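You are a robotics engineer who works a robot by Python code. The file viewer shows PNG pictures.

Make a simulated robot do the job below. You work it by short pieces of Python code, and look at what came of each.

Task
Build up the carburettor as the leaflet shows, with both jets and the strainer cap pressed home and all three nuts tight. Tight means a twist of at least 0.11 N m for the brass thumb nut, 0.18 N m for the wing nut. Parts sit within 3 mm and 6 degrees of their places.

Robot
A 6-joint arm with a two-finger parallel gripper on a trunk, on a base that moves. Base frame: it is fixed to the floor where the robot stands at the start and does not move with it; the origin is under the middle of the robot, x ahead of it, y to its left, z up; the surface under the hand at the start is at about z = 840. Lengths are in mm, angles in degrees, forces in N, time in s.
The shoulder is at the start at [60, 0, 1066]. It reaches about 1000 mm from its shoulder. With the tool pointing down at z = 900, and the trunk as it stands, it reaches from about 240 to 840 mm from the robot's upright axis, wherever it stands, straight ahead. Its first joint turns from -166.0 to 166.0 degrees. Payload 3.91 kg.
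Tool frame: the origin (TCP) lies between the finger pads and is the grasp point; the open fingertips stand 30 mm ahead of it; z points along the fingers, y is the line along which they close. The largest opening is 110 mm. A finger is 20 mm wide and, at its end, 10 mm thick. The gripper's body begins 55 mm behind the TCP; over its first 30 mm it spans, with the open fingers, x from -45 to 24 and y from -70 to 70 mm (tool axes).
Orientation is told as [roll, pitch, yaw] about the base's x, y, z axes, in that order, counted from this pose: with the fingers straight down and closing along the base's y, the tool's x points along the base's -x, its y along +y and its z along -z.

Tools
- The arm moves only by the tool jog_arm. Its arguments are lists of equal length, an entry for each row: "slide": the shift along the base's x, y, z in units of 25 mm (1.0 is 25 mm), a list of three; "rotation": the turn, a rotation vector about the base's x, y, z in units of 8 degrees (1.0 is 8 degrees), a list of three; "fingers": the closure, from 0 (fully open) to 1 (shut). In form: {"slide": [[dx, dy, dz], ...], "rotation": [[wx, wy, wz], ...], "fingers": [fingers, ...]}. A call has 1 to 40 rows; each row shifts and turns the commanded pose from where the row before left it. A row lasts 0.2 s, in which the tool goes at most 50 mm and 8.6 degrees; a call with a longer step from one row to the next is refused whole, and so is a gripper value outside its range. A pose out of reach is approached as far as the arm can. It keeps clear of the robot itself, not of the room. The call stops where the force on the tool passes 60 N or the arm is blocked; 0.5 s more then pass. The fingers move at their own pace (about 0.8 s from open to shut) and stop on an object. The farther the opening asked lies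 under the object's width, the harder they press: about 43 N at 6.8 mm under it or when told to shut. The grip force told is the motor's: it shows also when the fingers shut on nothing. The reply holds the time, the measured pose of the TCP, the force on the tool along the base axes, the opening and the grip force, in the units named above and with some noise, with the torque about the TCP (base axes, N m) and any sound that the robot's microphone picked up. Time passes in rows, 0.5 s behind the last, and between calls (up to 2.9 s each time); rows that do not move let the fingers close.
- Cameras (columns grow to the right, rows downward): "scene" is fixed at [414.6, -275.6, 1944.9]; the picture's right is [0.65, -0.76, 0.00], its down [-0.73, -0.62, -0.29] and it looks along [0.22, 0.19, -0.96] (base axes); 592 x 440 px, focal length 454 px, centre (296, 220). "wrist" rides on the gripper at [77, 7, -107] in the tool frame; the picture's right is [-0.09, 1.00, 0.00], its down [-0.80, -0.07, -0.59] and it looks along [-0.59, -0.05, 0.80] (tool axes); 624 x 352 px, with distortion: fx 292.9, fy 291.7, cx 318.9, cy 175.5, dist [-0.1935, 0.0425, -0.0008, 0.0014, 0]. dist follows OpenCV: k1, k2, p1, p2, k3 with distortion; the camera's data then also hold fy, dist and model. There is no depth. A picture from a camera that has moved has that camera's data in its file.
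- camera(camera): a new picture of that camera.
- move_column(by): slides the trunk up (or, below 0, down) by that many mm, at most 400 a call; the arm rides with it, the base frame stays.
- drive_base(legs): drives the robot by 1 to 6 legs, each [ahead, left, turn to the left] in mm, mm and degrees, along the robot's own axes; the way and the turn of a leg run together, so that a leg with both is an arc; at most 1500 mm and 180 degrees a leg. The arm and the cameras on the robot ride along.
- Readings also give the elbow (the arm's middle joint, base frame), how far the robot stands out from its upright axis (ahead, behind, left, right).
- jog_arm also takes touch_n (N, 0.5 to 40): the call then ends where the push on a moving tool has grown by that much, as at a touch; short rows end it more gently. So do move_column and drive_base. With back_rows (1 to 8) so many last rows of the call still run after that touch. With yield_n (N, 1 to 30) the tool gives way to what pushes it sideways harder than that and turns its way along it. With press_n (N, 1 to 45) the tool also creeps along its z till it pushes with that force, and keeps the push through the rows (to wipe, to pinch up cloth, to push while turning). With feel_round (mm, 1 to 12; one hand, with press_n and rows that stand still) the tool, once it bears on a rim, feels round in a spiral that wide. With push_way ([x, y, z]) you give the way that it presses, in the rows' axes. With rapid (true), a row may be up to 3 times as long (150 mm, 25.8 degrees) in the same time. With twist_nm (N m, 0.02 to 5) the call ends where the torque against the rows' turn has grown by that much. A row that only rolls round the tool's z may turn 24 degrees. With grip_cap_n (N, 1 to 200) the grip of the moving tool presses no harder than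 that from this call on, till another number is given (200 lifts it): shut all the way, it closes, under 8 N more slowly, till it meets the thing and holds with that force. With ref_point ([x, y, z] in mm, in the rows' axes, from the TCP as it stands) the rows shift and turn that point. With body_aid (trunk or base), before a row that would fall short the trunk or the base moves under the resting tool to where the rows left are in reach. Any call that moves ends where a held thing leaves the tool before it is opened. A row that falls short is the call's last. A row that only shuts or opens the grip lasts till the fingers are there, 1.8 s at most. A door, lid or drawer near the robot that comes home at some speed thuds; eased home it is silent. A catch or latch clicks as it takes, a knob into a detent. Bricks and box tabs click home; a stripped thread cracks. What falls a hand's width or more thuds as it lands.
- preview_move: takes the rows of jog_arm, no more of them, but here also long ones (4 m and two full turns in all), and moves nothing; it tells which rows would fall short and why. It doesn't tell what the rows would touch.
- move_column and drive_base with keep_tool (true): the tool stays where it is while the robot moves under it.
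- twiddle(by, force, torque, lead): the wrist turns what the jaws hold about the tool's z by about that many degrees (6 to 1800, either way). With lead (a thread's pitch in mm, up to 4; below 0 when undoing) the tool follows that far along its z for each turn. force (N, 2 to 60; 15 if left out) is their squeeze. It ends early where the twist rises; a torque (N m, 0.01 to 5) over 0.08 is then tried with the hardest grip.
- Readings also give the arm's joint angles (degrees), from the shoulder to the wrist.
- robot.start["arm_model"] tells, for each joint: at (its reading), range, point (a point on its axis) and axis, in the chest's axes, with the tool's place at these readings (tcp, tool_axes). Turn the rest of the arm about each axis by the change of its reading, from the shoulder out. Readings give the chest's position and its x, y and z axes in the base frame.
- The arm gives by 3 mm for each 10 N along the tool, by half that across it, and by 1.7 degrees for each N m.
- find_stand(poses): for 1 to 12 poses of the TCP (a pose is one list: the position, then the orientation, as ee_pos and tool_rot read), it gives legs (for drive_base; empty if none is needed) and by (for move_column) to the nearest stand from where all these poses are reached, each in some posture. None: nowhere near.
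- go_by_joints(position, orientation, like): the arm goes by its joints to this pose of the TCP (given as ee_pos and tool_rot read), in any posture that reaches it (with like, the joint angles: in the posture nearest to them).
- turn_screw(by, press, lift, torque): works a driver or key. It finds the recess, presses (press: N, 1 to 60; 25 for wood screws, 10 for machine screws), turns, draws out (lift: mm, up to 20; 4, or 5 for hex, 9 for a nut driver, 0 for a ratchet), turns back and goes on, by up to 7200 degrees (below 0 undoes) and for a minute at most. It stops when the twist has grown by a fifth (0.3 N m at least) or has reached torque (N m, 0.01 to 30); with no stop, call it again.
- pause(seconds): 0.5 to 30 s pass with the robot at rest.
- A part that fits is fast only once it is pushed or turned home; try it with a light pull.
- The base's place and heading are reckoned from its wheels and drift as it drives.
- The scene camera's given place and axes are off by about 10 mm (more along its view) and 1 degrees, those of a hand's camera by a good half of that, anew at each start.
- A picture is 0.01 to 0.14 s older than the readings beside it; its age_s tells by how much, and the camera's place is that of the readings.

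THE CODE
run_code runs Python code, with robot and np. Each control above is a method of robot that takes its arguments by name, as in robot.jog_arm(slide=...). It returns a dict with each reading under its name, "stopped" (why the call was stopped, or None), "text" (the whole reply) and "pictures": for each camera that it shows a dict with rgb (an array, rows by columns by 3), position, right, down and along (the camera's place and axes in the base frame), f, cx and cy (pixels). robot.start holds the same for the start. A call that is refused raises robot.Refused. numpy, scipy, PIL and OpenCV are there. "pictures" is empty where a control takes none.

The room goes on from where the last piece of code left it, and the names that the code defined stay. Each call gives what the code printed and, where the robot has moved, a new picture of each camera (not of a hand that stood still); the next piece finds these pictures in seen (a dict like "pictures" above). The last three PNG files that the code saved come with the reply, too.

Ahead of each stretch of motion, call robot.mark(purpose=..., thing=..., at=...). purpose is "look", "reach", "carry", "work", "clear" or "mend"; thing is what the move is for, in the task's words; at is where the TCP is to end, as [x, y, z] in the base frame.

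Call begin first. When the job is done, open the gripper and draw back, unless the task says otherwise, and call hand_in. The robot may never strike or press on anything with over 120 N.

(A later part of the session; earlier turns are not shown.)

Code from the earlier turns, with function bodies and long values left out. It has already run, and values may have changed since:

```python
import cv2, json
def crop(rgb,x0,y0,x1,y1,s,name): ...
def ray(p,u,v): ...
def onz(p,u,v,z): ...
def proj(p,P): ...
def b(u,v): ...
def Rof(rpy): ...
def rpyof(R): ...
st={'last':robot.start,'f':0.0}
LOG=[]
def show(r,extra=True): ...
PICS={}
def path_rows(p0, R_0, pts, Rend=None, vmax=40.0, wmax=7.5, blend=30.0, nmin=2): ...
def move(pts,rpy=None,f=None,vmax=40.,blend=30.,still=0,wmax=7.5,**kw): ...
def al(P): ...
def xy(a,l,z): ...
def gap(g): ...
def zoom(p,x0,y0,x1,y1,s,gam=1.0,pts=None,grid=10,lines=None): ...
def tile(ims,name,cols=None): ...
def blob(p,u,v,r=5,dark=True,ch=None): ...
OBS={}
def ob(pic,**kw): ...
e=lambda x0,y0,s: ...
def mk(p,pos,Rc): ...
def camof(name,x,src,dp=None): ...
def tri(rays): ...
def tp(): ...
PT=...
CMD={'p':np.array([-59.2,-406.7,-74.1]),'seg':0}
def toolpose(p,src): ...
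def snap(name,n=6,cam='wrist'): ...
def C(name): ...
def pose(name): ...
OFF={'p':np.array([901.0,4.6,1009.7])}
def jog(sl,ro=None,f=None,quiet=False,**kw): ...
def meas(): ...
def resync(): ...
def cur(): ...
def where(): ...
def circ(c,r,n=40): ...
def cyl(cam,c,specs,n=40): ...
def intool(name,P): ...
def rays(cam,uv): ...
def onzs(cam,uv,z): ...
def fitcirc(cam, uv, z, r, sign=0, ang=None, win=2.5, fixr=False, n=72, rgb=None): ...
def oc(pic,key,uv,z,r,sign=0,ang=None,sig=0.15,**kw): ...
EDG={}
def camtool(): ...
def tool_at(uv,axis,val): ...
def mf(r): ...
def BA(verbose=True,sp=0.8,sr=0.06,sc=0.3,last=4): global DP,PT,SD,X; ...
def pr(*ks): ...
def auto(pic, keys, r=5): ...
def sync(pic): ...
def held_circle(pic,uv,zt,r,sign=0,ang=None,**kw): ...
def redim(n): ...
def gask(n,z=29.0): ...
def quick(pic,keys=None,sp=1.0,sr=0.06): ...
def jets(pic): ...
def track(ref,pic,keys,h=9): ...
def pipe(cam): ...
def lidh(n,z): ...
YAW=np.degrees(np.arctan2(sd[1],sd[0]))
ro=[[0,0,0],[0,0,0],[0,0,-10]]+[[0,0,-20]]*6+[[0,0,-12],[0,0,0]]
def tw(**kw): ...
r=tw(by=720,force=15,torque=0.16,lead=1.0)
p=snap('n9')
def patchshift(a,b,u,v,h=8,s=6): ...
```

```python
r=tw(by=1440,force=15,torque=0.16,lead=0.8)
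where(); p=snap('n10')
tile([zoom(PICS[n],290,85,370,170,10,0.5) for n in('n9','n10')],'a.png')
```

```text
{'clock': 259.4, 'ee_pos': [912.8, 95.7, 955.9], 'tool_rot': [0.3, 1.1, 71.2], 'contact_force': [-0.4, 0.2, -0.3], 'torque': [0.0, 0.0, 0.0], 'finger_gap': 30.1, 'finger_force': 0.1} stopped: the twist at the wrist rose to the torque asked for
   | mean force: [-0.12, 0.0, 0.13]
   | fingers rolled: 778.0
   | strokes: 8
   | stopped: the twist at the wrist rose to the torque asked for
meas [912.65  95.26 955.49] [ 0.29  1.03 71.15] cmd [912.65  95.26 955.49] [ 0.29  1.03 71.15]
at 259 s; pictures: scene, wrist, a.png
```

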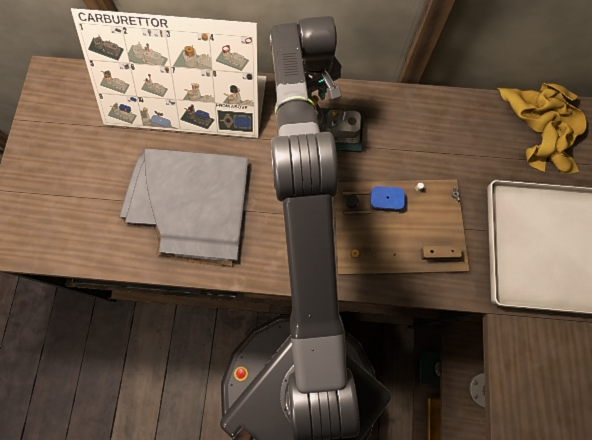

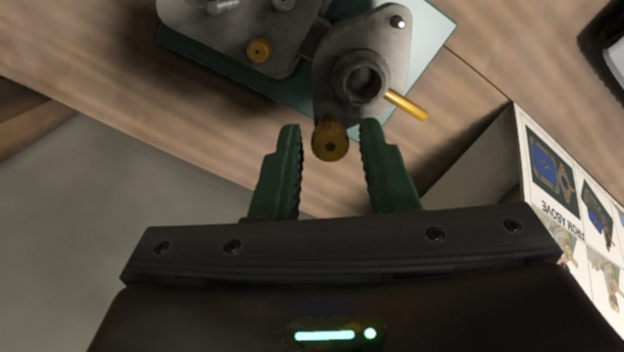

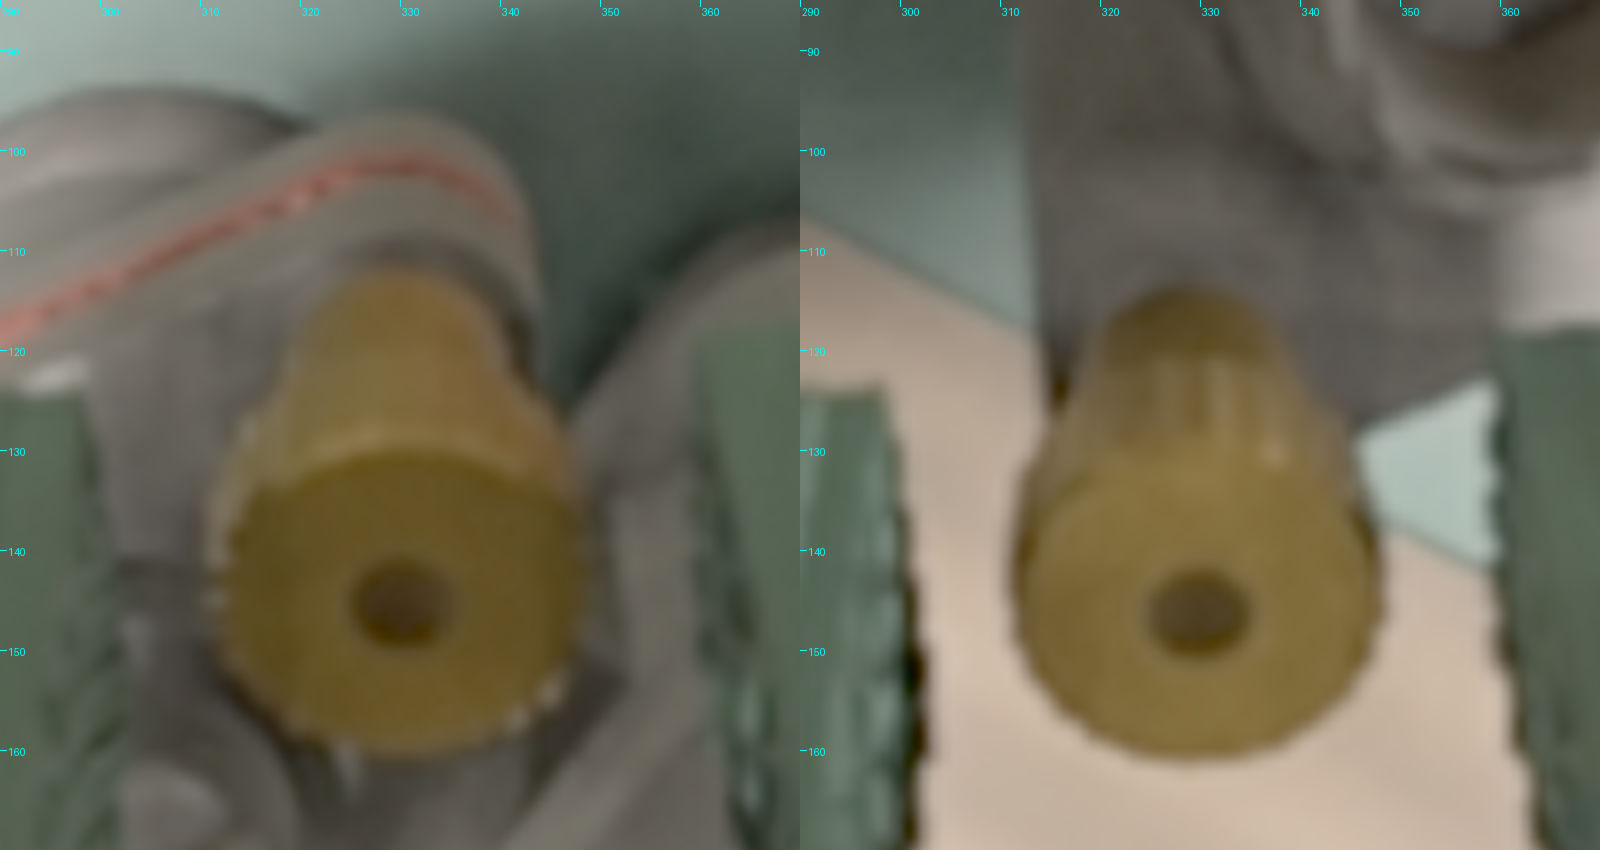

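```python
n10=PICS['n10']; n10['contact']=True
OBS[('n10','jetB2')]=blob(n10,*proj(C('n10'),PT['jetB2'])[0],4); OBS[('n10','studN')]=blob(n10,*proj(C('n10'),PT['studN'])[0],5,False); quick('n10')
def zon(pic,uv,P):
    o,dd=ray(C(pic),*uv); s_=((P-o)[:2]@dd[:2])/(dd[:2]@dd[:2]); return o+dd*s_
print('nut top',zon('n10',blob(n10,329.7,146.3,7),PT['studF']))
robot.mark(purpose='clear',thing='thumb nut',at=[912.6,95,985])
r=move([[912.6,95,985]],[0,0,66],vmax=20,quiet=True)
p=snap('n11'); where(); resync()
n_=PT['nut1']
robot.mark(purpose='reach',thing='second thumb nut',at=[n_[0],n_[1],900])
r=move([[895,65,1000],[n_[0],n_[1],965],[n_[0],n_[1],920]],[0,0,YAW],f=gap(32),blend=40,grip_cap_n=25)
where(); p=snap('m1')
tile([zoom(PICS['n11'],220,0,440,180,4,0.7),zoom(p,240,40,460,220,4,0.7)],'a.png')
```

```text
quick n10 [-0.19 -0.41 -0.18 -0.    0.   -0.01] [912.46  94.85 955.31] {'jetB2': [-0.01, -0.1], 'studN': [0.0, 0.07]}
nut top [912.75  94.84 935.21]
meas [914.97  94.13 986.35] [-0.06 -0.29 66.09] cmd [912.6  95.  985. ] [ 0.  0. 66.]
{'clock': 263.5, 'ee_pos': [677.8, -230.3, 923.6], 'tool_rot': [0.0, 0.2, 35.4], 'contact_force': [0.6, 0.7, -0.2], 'torque': [0.02, 0.01, 0.0], 'finger_gap': 32.3, 'finger_force': 0.1} stopped: None
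   | joints allow a turn about the tool's z of: [170.0, -170.0]
meas [ 677.96 -230.8   922.75] [-0.07  0.15 35.41] cmd [ 681.18 -229.78  920.  ] [ 0.    0.   35.66]
at 263 s; pictures: scene, wrist, a.png
```

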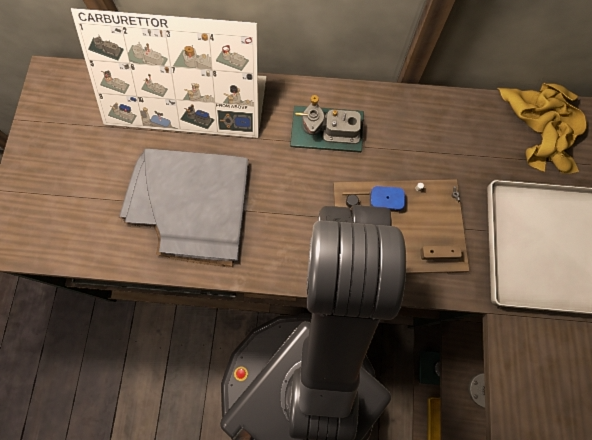

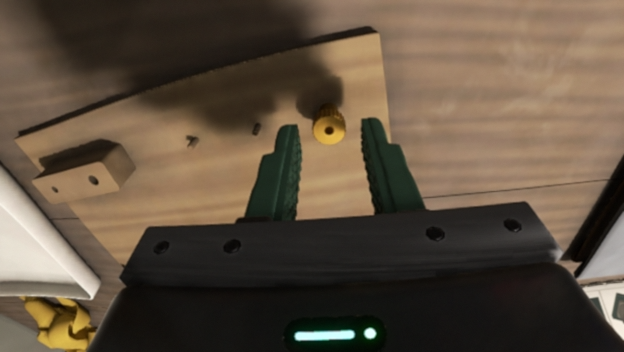

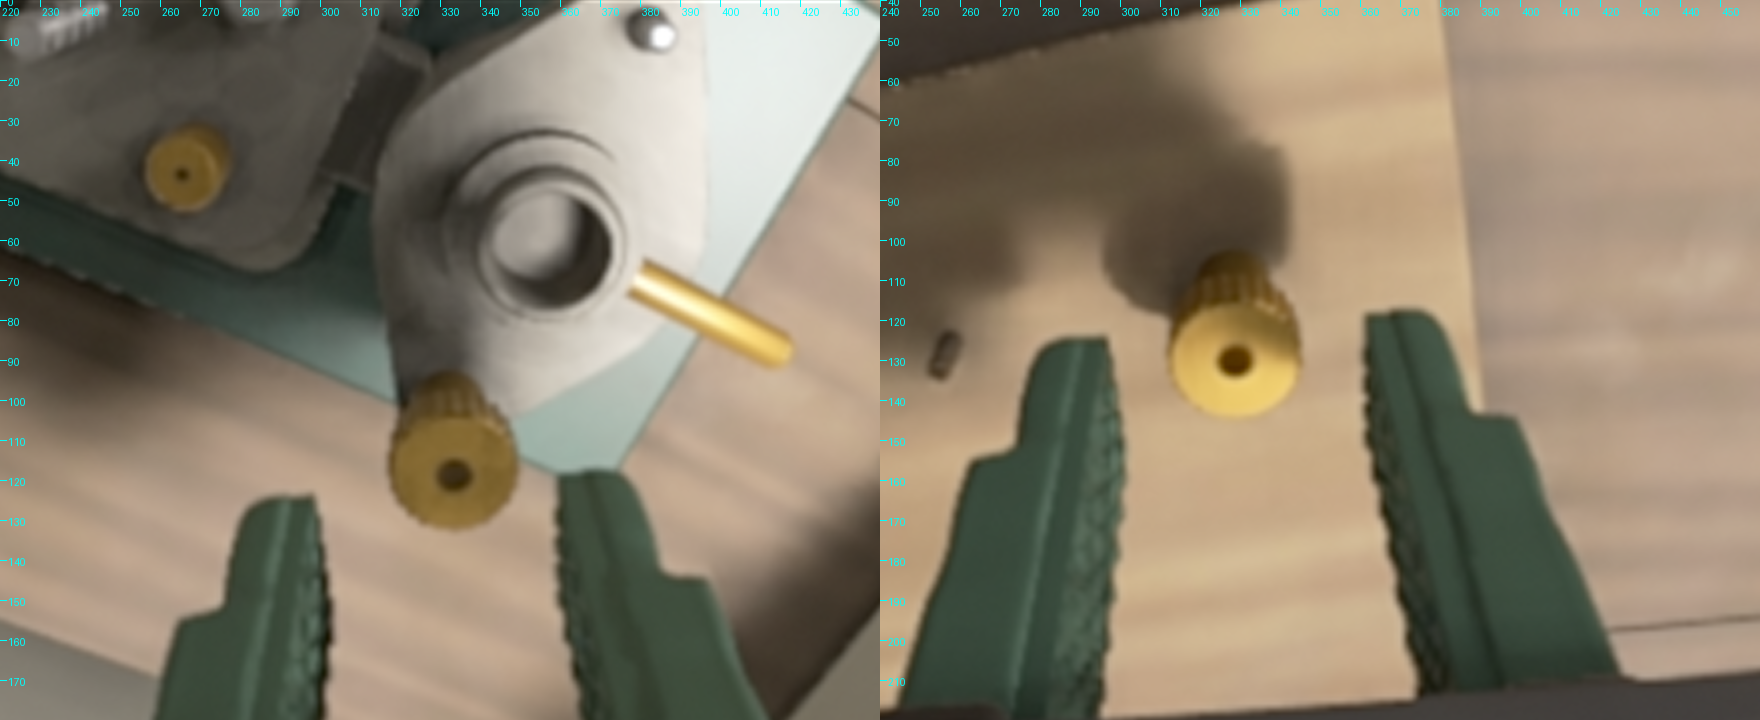

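```python
m1=PICS['m1']
oc('m1','nut1',(328.8,130),878.4,2.6,1); oc('m1','blockS',proj(C('m1'),PT['blockS'])[0],878.3,3,1,sig=.3); track('n1','m1',[])
quick('m1'); print(intool('m1',PT['nut1']))
T,Rt=pose('m1'); e_=T-cur()[0]; OFF['p']=OFF['p']+0.8*e_; CMD['R']=Rt
r=move([[n_[0],n_[1],911],[n_[0],n_[1],900.3]],[0,0,YAW],vmax=8,blend=4,quiet=True)
p=snap('m2')
oc('m2','nut1',proj(C('m2'),PT['nut1'])[0],878.4,2.6,1,win=4); oc('m2','blockS',proj(C('m2'),PT['blockS'])[0],878.3,3,1,sig=.3)
quick('m2'); tn=intool('m2',PT['nut1']); print(tn)
zoom(p,270,70,400,190,7,0.7,lines=EDG['m2']).save('a.png')
```

```text
m1 nut1 [328.74 130.31] r 2.62 [ 681.36 -229.45  878.4 ]
m1 blockS [ 54.47 189.16] r 2.97 [ 839.06 -404.12  878.3 ]
quick m1 [ 0.11 -0.12 -0.46 -0.01 -0.01  0.05] [ 678.07 -230.92  922.28] {'nut1': [-0.01, -0.04], 'blockS': [0.09, 0.24]}
[-3.3  -0.81 43.71]
m2 nut1 [328.17 145.29] r 2.72 [ 681.58 -229.38  878.4 ]
m2 blockS [ 30.9  204.32] r 2.91 [ 839.37 -403.47  878.3 ]
quick m2 [-0.28 -0.32 -0.07 -0.   -0.    0.  ] [ 681.09 -228.29  897.98] {'nut1': [-0.0, -0.01], 'blockS': [-0.01, 0.02]}
[ 0.75 -1.21 19.42]
at 265 s; pictures: scene, wrist, a.png
```

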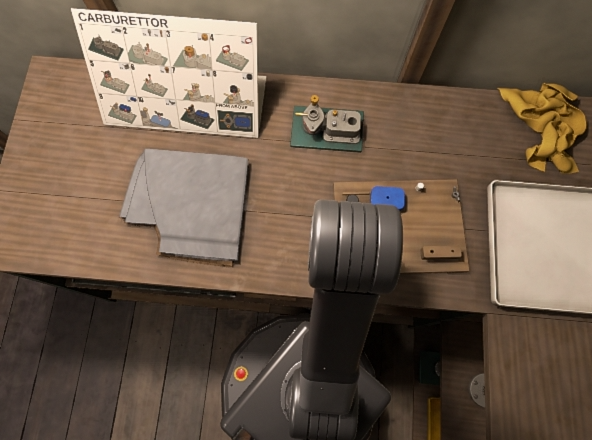

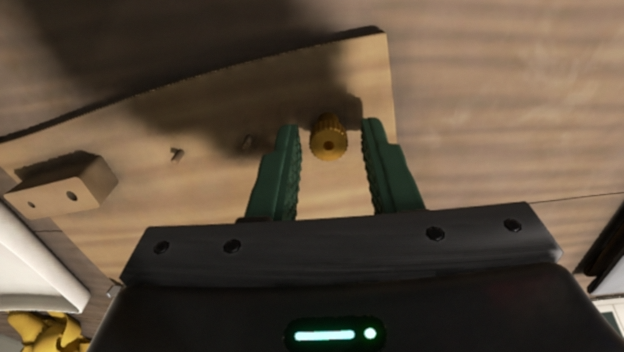

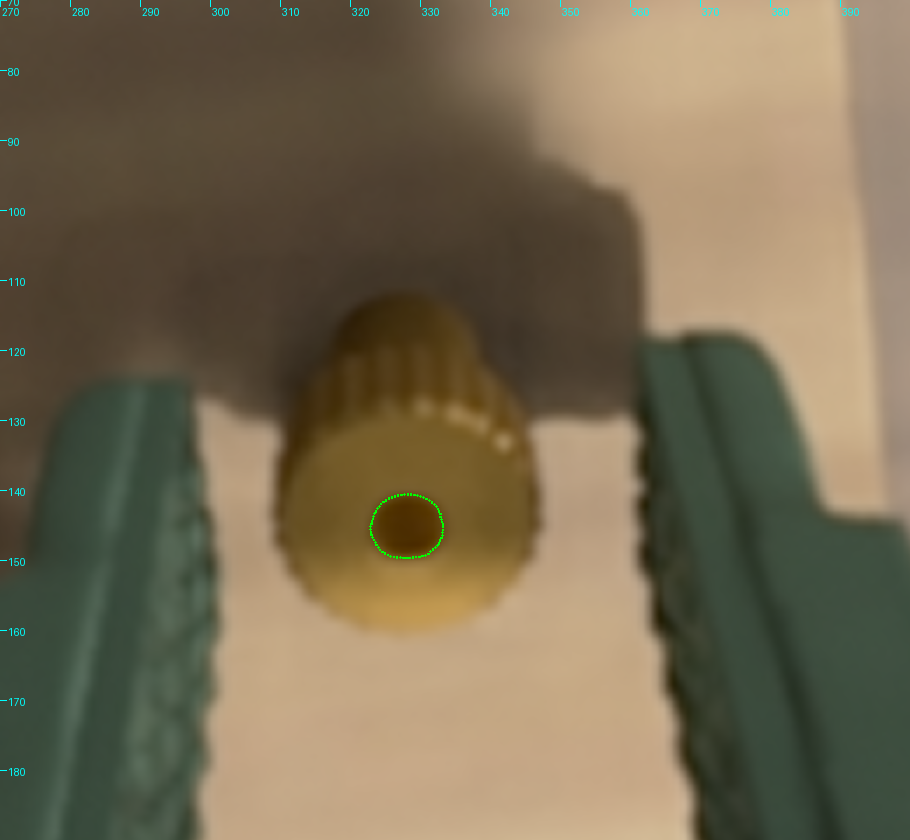

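```python
T,Rt=pose('m2'); sync('m2')
d=Rt@np.array([0.6,-0.9,-2.8])
r=jog([d*.6,d*.4,[0,0,0]],f=[gap(32),gap(32),1],grip_cap_n=25)
p=snap('m3'); p['contact']=True
oc('m3','nut1',proj(C('m3'),PT['nut1'])[0],878.4,2.6,1,win=4); oc('m3','blockS',proj(C('m3'),PT['blockS'])[0],878.3,3,1,sig=.3); quick('m3'); tn=intool('m3',PT['nut1']); print(tn)
del OBS[('m3','nut1')]
sN=PT['studN']
robot.mark(purpose='carry',thing='second thumb nut',at=[sN[0],sN[1],961])
p0=cur()[0]
r=move([p0+[0,0,75],[sN[0]-25,sN[1]-40,998],[sN[0],sN[1],995],[sN[0],sN[1],973]],[0,0,YAW],blend=30)
where(); p=snap('m4'); jets('m4'); track('l5','m4',['boltR','boltL','plateBR','studW']); quick('m4'); print(intool('m4',sN))
hn=held_circle('m4',(331,142),tn[2],2.6,1,win=3)[0]
zoom(p,200,50,440,220,6,0.7,pts=[v for (a,k),v in OBS.items() if a=='m4'],lines=cyl(C('m4'),sN,[(3,-10)])).save('a.png')
```

```text
{'clock': 267.2, 'ee_pos': [680.9, -227.7, 901.4], 'tool_rot': [-0.1, -0.4, 35.6], 'contact_force': [0.2, -0.2, -0.4], 'torque': [0.02, -0.02, 0.01], 'finger_gap': 18.8, 'finger_force': 26.1} stopped: None
   | joints allow a turn about the tool's z of: [170.0, -170.0]
m3 nut1 [330.32 145.29] r 2.77 [ 681.99 -227.73  878.4 ]
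m3 blockS [ 33.34 203.93] r 2.99 [ 841.48 -403.53  878.3 ]
quick m3 [-0.08 -1.57 -1.28  0.01  0.01 -0.  ] [ 680.98 -229.7   899.07] {'nut1': [-0.02, -0.01], 'blockS': [0.03, -0.05]}
[ 0.01 -0.14 20.51]
{'clock': 270.2, 'ee_pos': [857.1, 57.9, 970.9], 'tool_rot': [-0.1, -0.4, 35.6], 'contact_force': [0.6, 1.2, -0.7], 'torque': [-0.01, 0.01, -0.01], 'finger_gap': 18.8, 'finger_force': 25.6} stopped: None
   | joints allow a turn about the tool's z of: [160.0, -180.0]
meas [857.26  57.44 969.91] [-0.08 -0.32 35.6 ] cmd [857.55  55.33 973.  ] [ 0.    0.   35.66]
boltR 0.61 [-4.67  0.67]
boltL 0.76 [-0.17  0.67]
plateBR 0.75 [-0.83  0.5 ]
studW 0.24 [5.   4.67]
quick m4 [ 0.02 -0.42 -0.   -0.   -0.   -0.  ] [857.27  57.02 969.91] {'jetS2': [0.0, -0.02], 'jetB2': [-0.03, 0.01]}
[ 1.05 -1.45 52.38]
held m4 [-0.03 -0.08 20.51] r 2.72
at 270 s; pictures: scene, wrist, a.png
```

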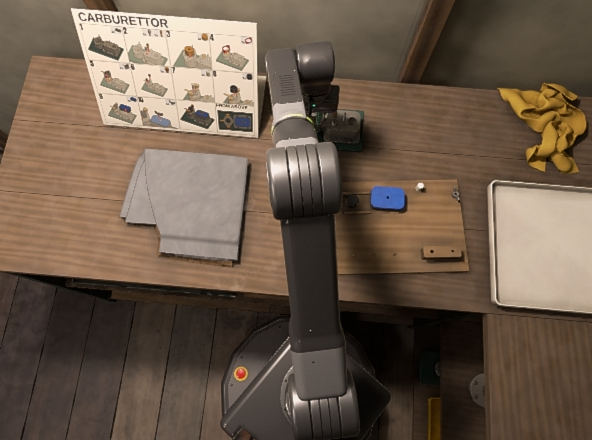

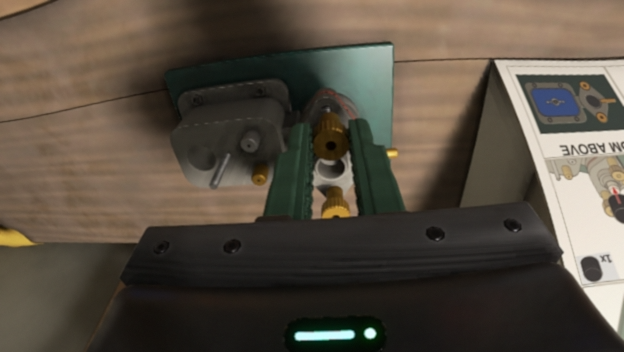

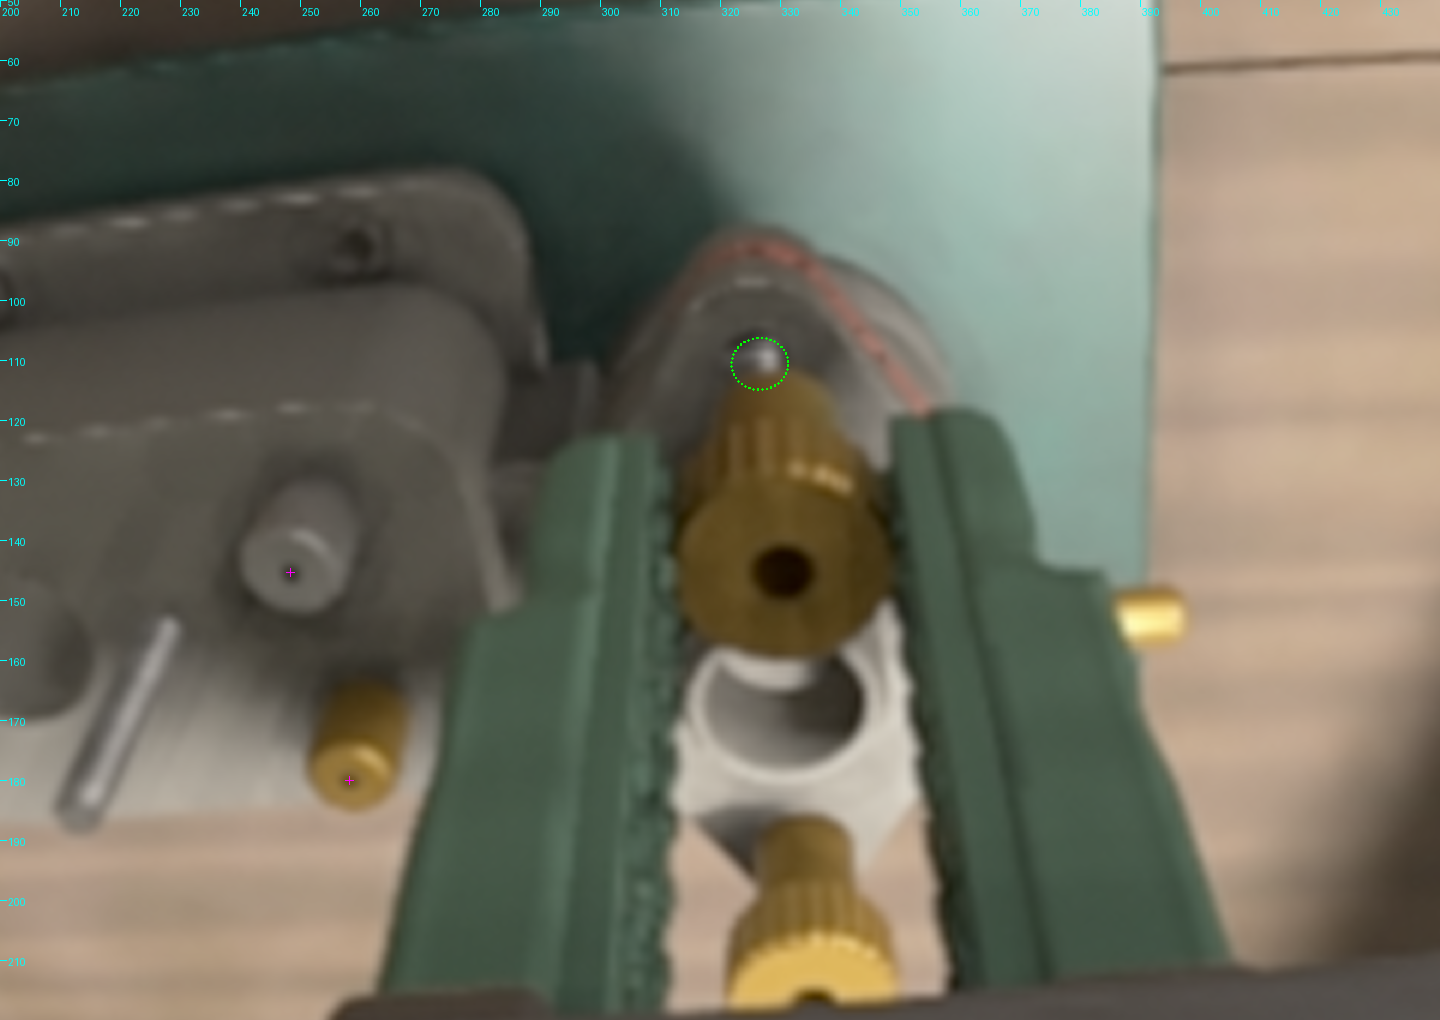

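```python
m4=PICS['m4']; ob('m4',studW=(213,185.3)); oc('m4','spig2',(330,167),923,8.7,1,ang=[(150,30)],sig=.3); quick('m4'); ts=intool('m4',sN); print(ts)
T,Rt=pose('m4'); sync('m4'); CMD['R']=Rt
d=Rt@np.array([ts[0]-hn[0],ts[1]-hn[1],0])*0.9+[0,0,-2.5]
r=jog([d*.6,d*.4])
p=snap('m5'); jets('m5'); oc('m5','spig2',proj(C('m5'),PT['spig2'])[0],923,8.7,1,ang=[(150,30)],sig=.3); quick('m5'); ts=intool('m5',sN); print(ts)
```

```text
m4 spig2 [330.83 167.58] r 8.82 [885.06  74.76 923.  ]
quick m4 [-0.35 -0.39  0.55 -0.    0.   -0.01] [856.9   57.05 970.46] {'jetS2': [-0.07, -0.04], 'jetB2': [-0.12, -0.11], 'studW': [0.03, 0.1], 'spig2': [0.16, 0.11]}
[ 0.76 -1.69 52.93]
{'clock': 271.1, 'ee_pos': [859.2, 54.1, 970.3], 'tool_rot': [-0.1, -0.3, 35.6], 'contact_force': [0.6, 0.3, 0.0], 'torque': [-0.02, 0.02, -0.02], 'finger_gap': 18.8, 'finger_force': 25.3} stopped: None
   | joints allow a turn about the tool's z of: [160.0, -180.0]
m5 spig2 [334.97 168.45] r 8.81 [884.93  74.23 923.  ]
quick m5 [-0.26  0.57  0.65  0.   -0.    0.  ] [858.17  54.8  969.73] {'jetS2': [-0.13, -0.06], 'jetB2': [0.06, 0.05], 'spig2': [0.1, 0.03]}
[ 0.42  0.92 52.2 ]
at 271 s; pictures: scene, wrist
```

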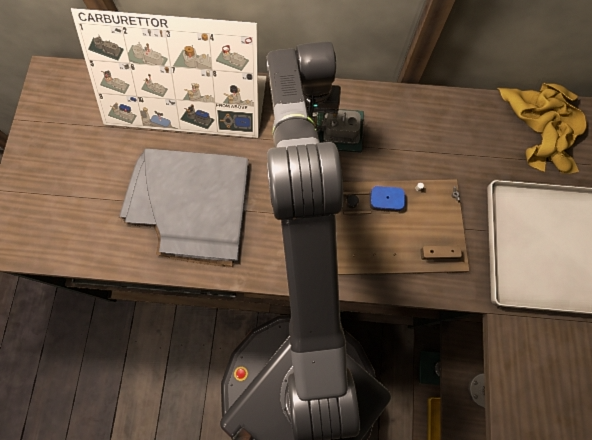

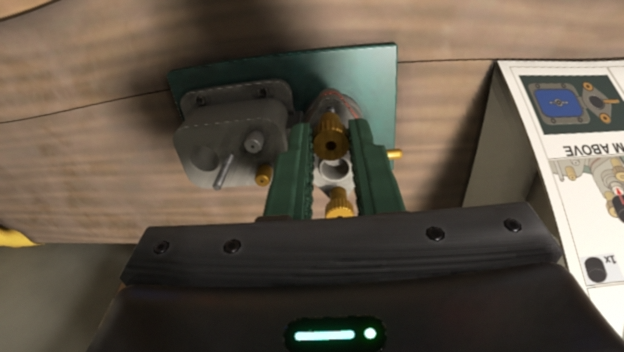

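```python
T,Rt=pose('m5'); d=Rt@np.array([0.3,0.6,0]); d[2]=0
r=jog([d+[0,0,-1.0]]+[[0,0,-1.0]]*14,touch_n=4)
where(); p=snap('m6'); p['contact']=True; jets('m6'); oc('m6','spig2',proj(C('m6'),PT['spig2'])[0],923,8.7,1,ang=[(150,30)],sig=.3); quick('m6'); ts=intool('m6',sN); print(ts)
hn=held_circle('m6',(331,145),tn[2],2.6,1,win=3)[0]
```

```text
{'clock': 273.1, 'ee_pos': [857.6, 55.0, 966.1], 'tool_rot': [0.1, -0.1, 35.7], 'contact_force': [-1.2, 0.2, -0.4], 'torque': [-0.03, 0.04, 0.0], 'finger_gap': 18.8, 'finger_force': 25.1} stopped: stopped in row 7: the force on the tool changed by as much as was asked; the commanded pose now lies on the row's line, as far along as the tool got
   | joints allow a turn about the tool's z of: [160.0, -180.0]
   | stopped in row 7: the force on the tool changed by as much as was asked; the commanded pose now lies on the row's line, as far along as the tool got
meas [857.43  54.54 965.54] [-0.02 -0.11 35.63] cmd [857.43  54.54 965.54] [-0.02 -0.11 35.63]
m6 spig2 [333.78 172.91] r 8.88 [885.04  74.36 923.  ]
quick m6 [-0.26  0.58  0.42  0.   -0.    0.  ] [857.16  55.12 965.96] {'jetS2': [-0.09, -0.13], 'jetB2': [0.09, 0.13], 'spig2': [0.03, 0.02]}
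[-0.34 -0.03 48.43]
held m6 [-0.03 -0.09 20.51] r 2.73
at 273 s; pictures: scene, wrist
```

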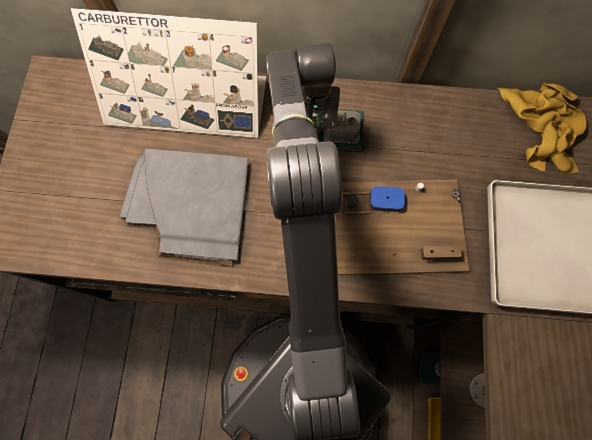

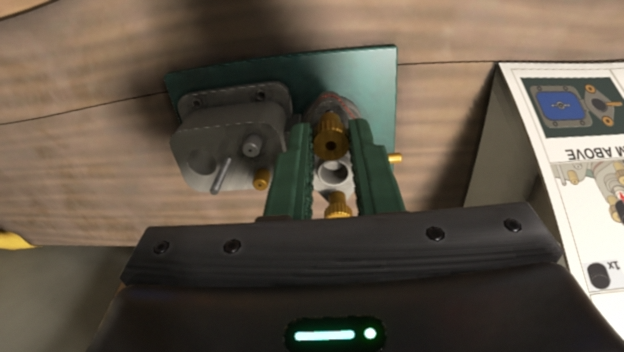

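```python
T,Rt=pose('m6'); d=Rt@np.array([-0.35,0.05,0]); d[2]=0
r=jog([d,[0,0,-0.4]]+[[0,0,-0.9]]*12,touch_n=4)
where(); p=snap('m7'); p['contact']=True; jets('m7'); oc('m7','spig2',proj(C('m7'),PT['spig2'])[0],923,8.7,1,ang=[(150,30)],sig=.3); quick('m7'); ts=intool('m7',sN); print(ts)
hn=held_circle('m7',(331,145),tn[2],2.6,1,win=3)[0]
```

```text
{'clock': 275.6, 'ee_pos': [856.3, 54.3, 960.9], 'tool_rot': [0.1, -0.1, 35.7], 'contact_force': [-1.6, -0.1, -0.3], 'torque': [-0.02, 0.06, 0.01], 'finger_gap': 18.8, 'finger_force': 24.9} stopped: stopped in row 10: the force on the tool changed by as much as was asked; the commanded pose now lies on the row's line, as far along as the tool got
   | joints allow a turn about the tool's z of: [160.0, -180.0]
   | stopped in row 10: the force on the tool changed by as much as was asked; the commanded pose now lies on the row's line, as far along as the tool got
meas [856.65  54.15 959.79] [ 0.01 -0.08 35.62] cmd [856.65  54.15 959.79] [ 0.01 -0.08 35.62]
m7 spig2 [333.73 178.94] r 8.88 [884.8   74.07 923.  ]
quick m7 [-0.26  0.7   0.62  0.01  0.   -0.  ] [856.39  54.86 960.41] {'jetS2': [-0.06, -0.22], 'jetB2': [0.05, 0.06], 'spig2': [0.04, 0.18]}
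[-1.16 -0.3  42.89]
held m7 [ 0.1  -0.11 20.51] r 2.74
at 276 s; pictures: scene, wrist
```

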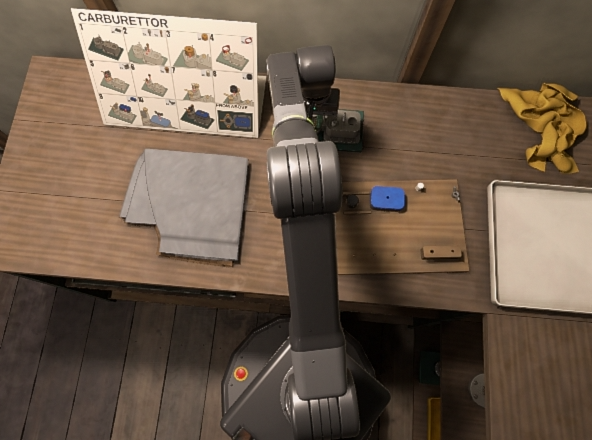

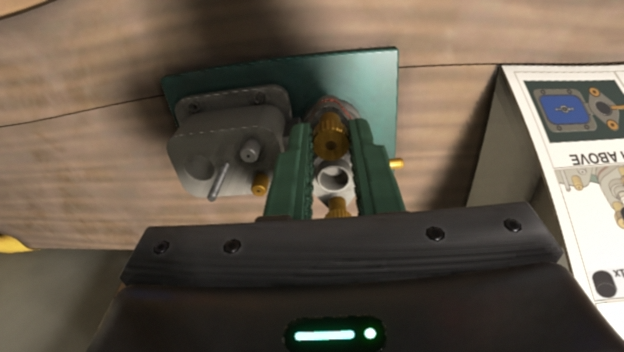

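```python
robot.mark(purpose='work',thing='second thumb nut',at=[857.3,55.2,956.5])
ro=[[0,0,0],[0,0,0],[0,0,-10]]+[[0,0,-20]]*6+[[0,0,-12],[0,0,0]]
r=jog(np.zeros((len(ro),3)),ro,press_n=4,twist_nm=0.12)
p=snap('m8'); p['contact']=True
if not r['stopped']:
    r=tw(by=1800,force=15,torque=0.16,lead=0.5)
where(); p=snap('m9'); p['contact']=True
tile([zoom(PICS[n],290,85,370,170,10,0.5) for n in('m8','m9')],'a.png')
```

```text
{'clock': 278.2, 'ee_pos': [856.3, 53.9, 960.5], 'tool_rot': [-0.3, -0.2, -106.5], 'contact_force': [-3.2, 0.9, 3.5], 'torque': [0.02, 0.04, 0.01], 'finger_gap': 18.5, 'finger_force': 25.0} stopped: None
   | joints allow a turn about the tool's z of: [10.0, -320.0]
{'clock': 343.9, 'ee_pos': [858.1, 54.6, 957.9], 'tool_rot': [-0.9, 0.4, -97.3], 'contact_force': [-0.2, 0.0, -0.5], 'torque': [0.02, 0.01, 0.0], 'finger_gap': 30.6, 'finger_force': 0.1} stopped: None
   | mean force: [-0.41, -0.46, -0.66]
   | fingers rolled: 1070.0
   | strokes: 7
meas [857.87  54.71 957.62] [ -0.92   0.39 -97.29] cmd [857.87  54.71 957.62] [ -0.92   0.39 -97.29]
at 344 s; pictures: scene, wrist, a.png
```

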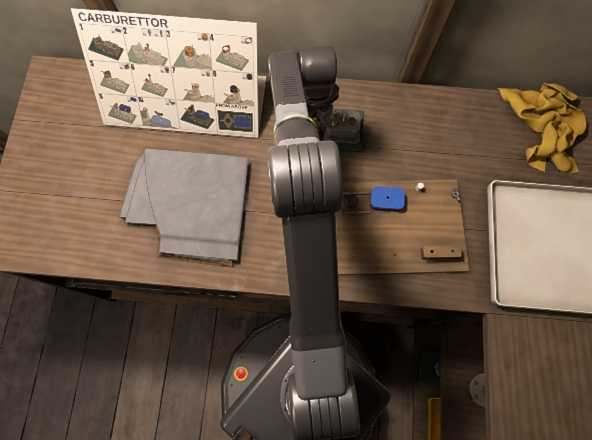

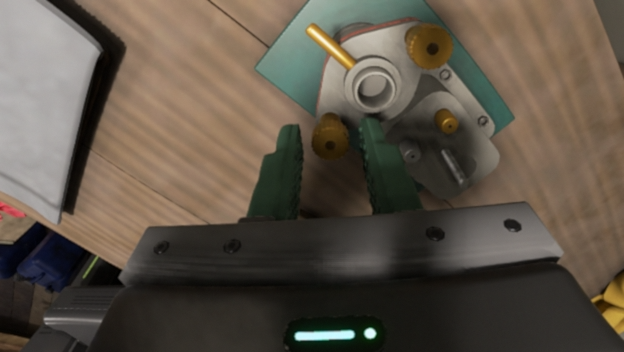

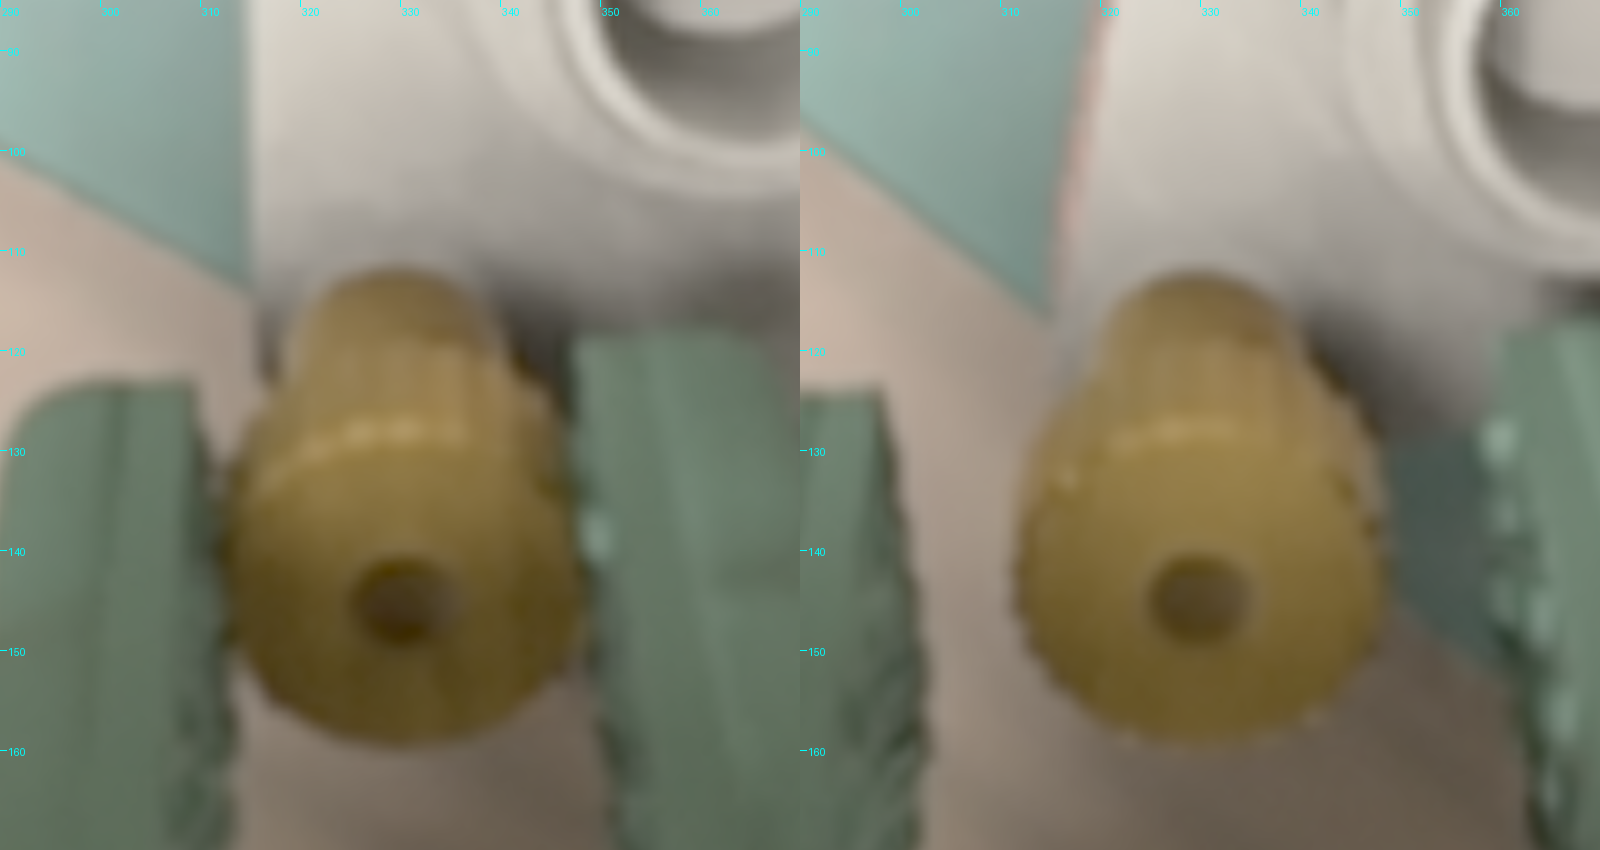

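```python
r=tw(by=900,force=15,torque=0.16,lead=0.4)
where(); p=snap('m10'); p['contact']=True
zoom(p,200,0,520,220,4.5,0.6).save('a.png')
```

```text
{'clock': 404.9, 'ee_pos': [856.4, 55.3, 956.6], 'tool_rot': [-0.8, 0.9, -97.9], 'contact_force': [0.0, 0.4, 0.3], 'torque': [-0.04, -0.02, 0.02], 'finger_gap': 30.2, 'finger_force': 0.0} stopped: None
   | mean force: [0.22, 0.55, 0.26]
   | fingers rolled: 900.0
   | strokes: 6
meas [856.77  54.98 956.01] [ -0.84   0.94 -97.96] cmd [856.77  54.98 956.01] [ -0.84   0.94 -97.96]
at 405 s; pictures: scene, wrist, a.png
```

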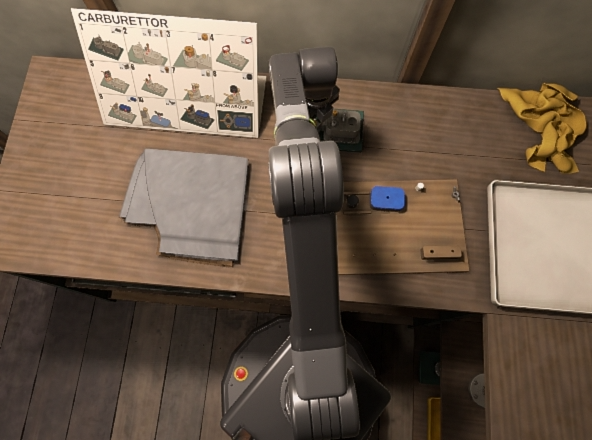

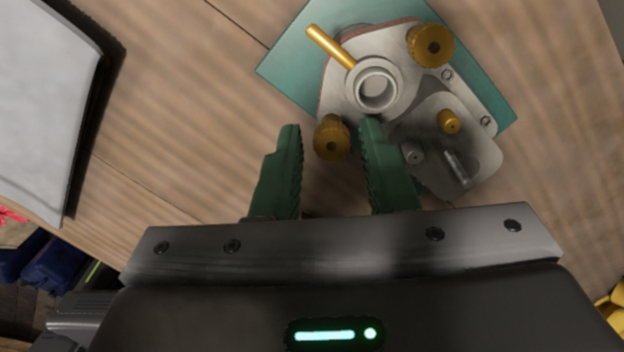

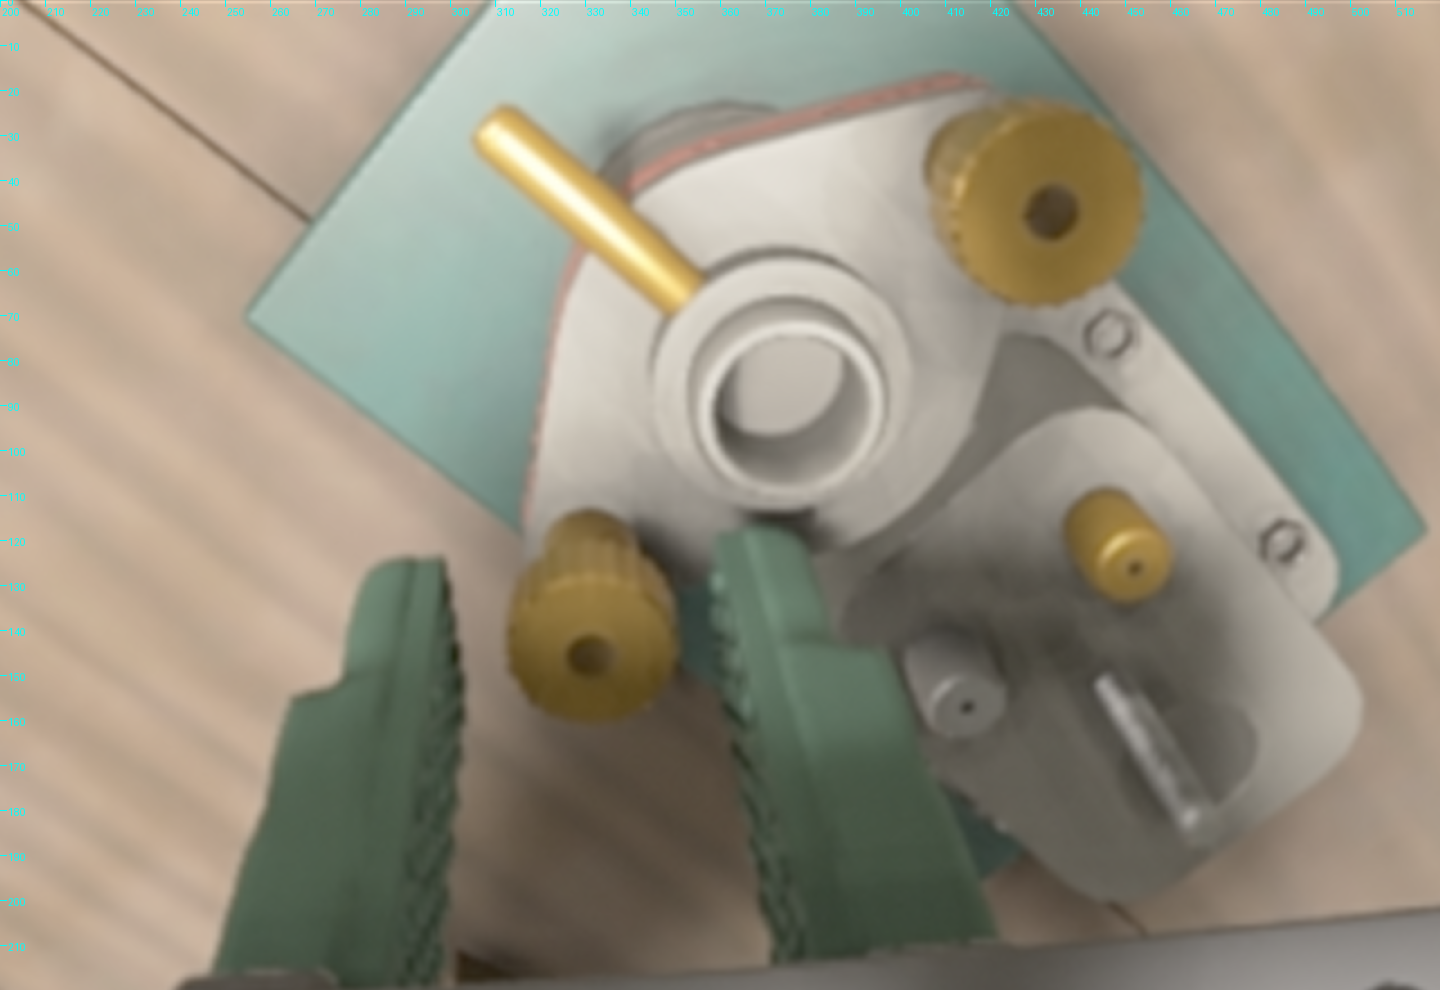

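```python
for n in ('m8','m9','m10'):
    jets(n); oc(n,'spig2',proj(C(n),PT['spig2'])[0],923,8.7,1,sig=.25)
    oc(n,'nutF',proj(C(n),PT['studF']+[0,0,18])[0],935.2,2.7,1,win=4)
oc('n11','nutF',(333.3,118.7),935.2,2.7,1); oc('n10','nutF',(329.7,146.3),935.2,2.7,1)
OBS[('n11','jetB2')]=blob(PICS['n11'],265.5,43.5,4); ob('n11',studN=blob(PICS['n11'],385.2,8.7,5,False)); oc('n11','spig2',(356.5,62),923,8.7,1,sig=.25)
for n in ('m9','m10'): oc(n,'nutN'+n,(330.5,145.5),936,2.7,1,win=3)
oc('m8','nutNm8',(330.3,145),938,2.7,1,win=3)
BA(last=3); pr('nutF','spig2','studN','studF','jetS2','jetB2')
for n in ('m8','m9','m10'): print(n,zon(n,OBS[(n,'nutN'+n)],PT['studN']),pose(n)[0],rpyof(pose(n)[1]))
```

```text
m8 spig2 [366.57  82.74] r 9.08 [884.31  74.26 923.  ]
m8 nutF [415.3   30.84] r 2.78 [912.    94.46 935.2 ]
m9 spig2 [374.48  90.9 ] r 9.01 [884.77  74.18 923.  ]
m9 nutF [432.2   48.51] r 2.73 [912.2   94.22 935.2 ]
m10 spig2 [375.72  91.2 ] r 9.05 [884.48  74.68 923.  ]
m10 nutF [433.67  47.24] r 2.73 [912.    94.81 935.2 ]
n11 nutF [333.46 118.79] r 2.68 [912.7   95.02 935.2 ]
n10 nutF [329.91 146.47] r 2.68 [912.76  94.84 935.2 ]
n11 spig2 [358.    63.05] r 8.84 [885.24  75.02 923.  ]
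m9 nutNm9 [329.82 144.89] r 2.68 [857.1   54.56 936.  ]
m10 nutNm10 [331.   145.65] r 2.68 [856.74  55.36 936.  ]
m8 nutNm8 [330.17 145.13] r 2.76 [856.3   54.31 938.  ]
cost 199.6 mount [ 0.6  -4.23 -3.81  0.58  0.09  0.65] sd [0.34 0.23 0.4  0.07 0.1  0.07] scene [ 3.53 -2.19  3.91 -0.19  0.6   0.52 -0.49]
  body1 {'plateBR': [-1.4, 0.2], 'studF': [-0.4, -0.9], 'pin': [0.1, -1.0], 'boltR': [0.7, -1.0]}
  tray1 {'plateBR': [2.1, 0.6]}
  jets1 {'tBR': [0.9, -0.1]}
  b2 {'plateBR': [-0.8, 1.4]}
  b3 {'boltL': [-0.0, 1.2]}
  c1 {'studW': [0.6, -1.1]}
  f4 {'studF': [-0.2, 1.1]}
  g1 {'nut2': [1.3, 0.5], 'strainer': [0.1, 1.2], 'tBL': [-0.3, -1.0]}
  n4 {'plateTR': [1.3, -0.1]}
  tips {3: [-0.3, 0.9], 8: [-0.9, 0.2], 11: [0.9, -0.2]}
   m8 dp [ 0.6   0.18 -0.61  0.   -0.    0.01] pose [857.47  55.12 959.31]
   m9 dp [ 0.14  0.65  0.34 -0.01 -0.    0.01] pose [858.01  55.36 957.96]
   m10 dp [ 0.47 -0.04 -0.13  0.01 -0.    0.01] pose [857.24  54.94 955.88]
nutF [912.62  94.85 934.94] [0.27 0.25 0.49] [ 795.62 -456.96]
spig2 [885.    74.77 922.97] [0.23 0.22 0.49] [ 761.48 -457.09]
studN [857.24  55.03 918.17] [0.21 0.23 0.55] [ 727.41 -456.86]
studF [912.2   94.48 917.81] [0.32 0.35 0.6 ] [ 795.07 -457.01]
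jetS2 [905.1   21.36 910.3 ] [0.25 0.21 0.51] [ 746.53 -512.16]
jetB2 [929.36  38.95 910.44] [0.29 0.21 0.52] [ 776.5  -512.09]
m8 [857.12  55.07 938.34] [857.47  55.12 959.31] [  -0.35   -0.12 -106.49]
m9 [857.22  55.03 935.93] [858.01  55.36 957.96] [ -0.92   0.38 -97.28]
m10 [857.16  55.04 935.26] [857.24  54.94 955.88] [ -0.84   0.94 -97.95]
at 405 s; pictures: none, as the robot has not moved
```

```python
sync('m10'); CMD['R']=pose('m10')[1]
sN=PT['studN']
robot.mark(purpose='work',thing='second thumb nut',at=[sN[0],sN[1],957])
p0,Rc=cur(); Rg=Rof([0,0,YAW])
sl,ro=path_rows(p0,Rc,[[sN[0],sN[1],957.0]],Rg,wmax=8.3)
r=jog(sl,ro,f=gap(28))
p=snap('m11'); jets('m11'); oc('m11','spig2',proj(C('m11'),PT['spig2'])[0],923,8.7,1,ang=[(150,30)],sig=.3); quick('m11')
oc('m11','nutNm11',(330.5,144),935.2,2.7,1,win=4); P_=zon('m11',OBS[('m11','nutNm11')],sN); print(P_,intool('m11',P_))
zoom(p,270,70,400,190,7,0.6).save('a.png')
```

```text
{'clock': 409.1, 'ee_pos': [858.0, 54.7, 958.9], 'tool_rot': [-0.2, 0.1, 35.6], 'contact_force': [-0.4, 0.2, 0.7], 'torque': [0.0, -0.02, 0.04], 'finger_gap': 28.1, 'finger_force': 0.0} stopped: None
   | joints allow a turn about the tool's z of: [160.0, -180.0]
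m11 spig2 [334.92 181.25] r 8.9 [886.06  75.06 923.  ]
quick m11 [-0.83 -0.07 -0.27  0.   -0.01  0.  ] [856.73  54.1  958.47] {'jetS2': [0.08, -0.41], 'jetB2': [0.04, 0.82], 'spig2': [-0.09, -0.15]}
m11 nutNm11 [331.78 144.22] r 2.72 [857.15  55.09 935.2 ]
[857.18  55.12 935.13] [-1.02  0.64 23.34]
at 409 s; pictures: scene, wrist, a.png
```

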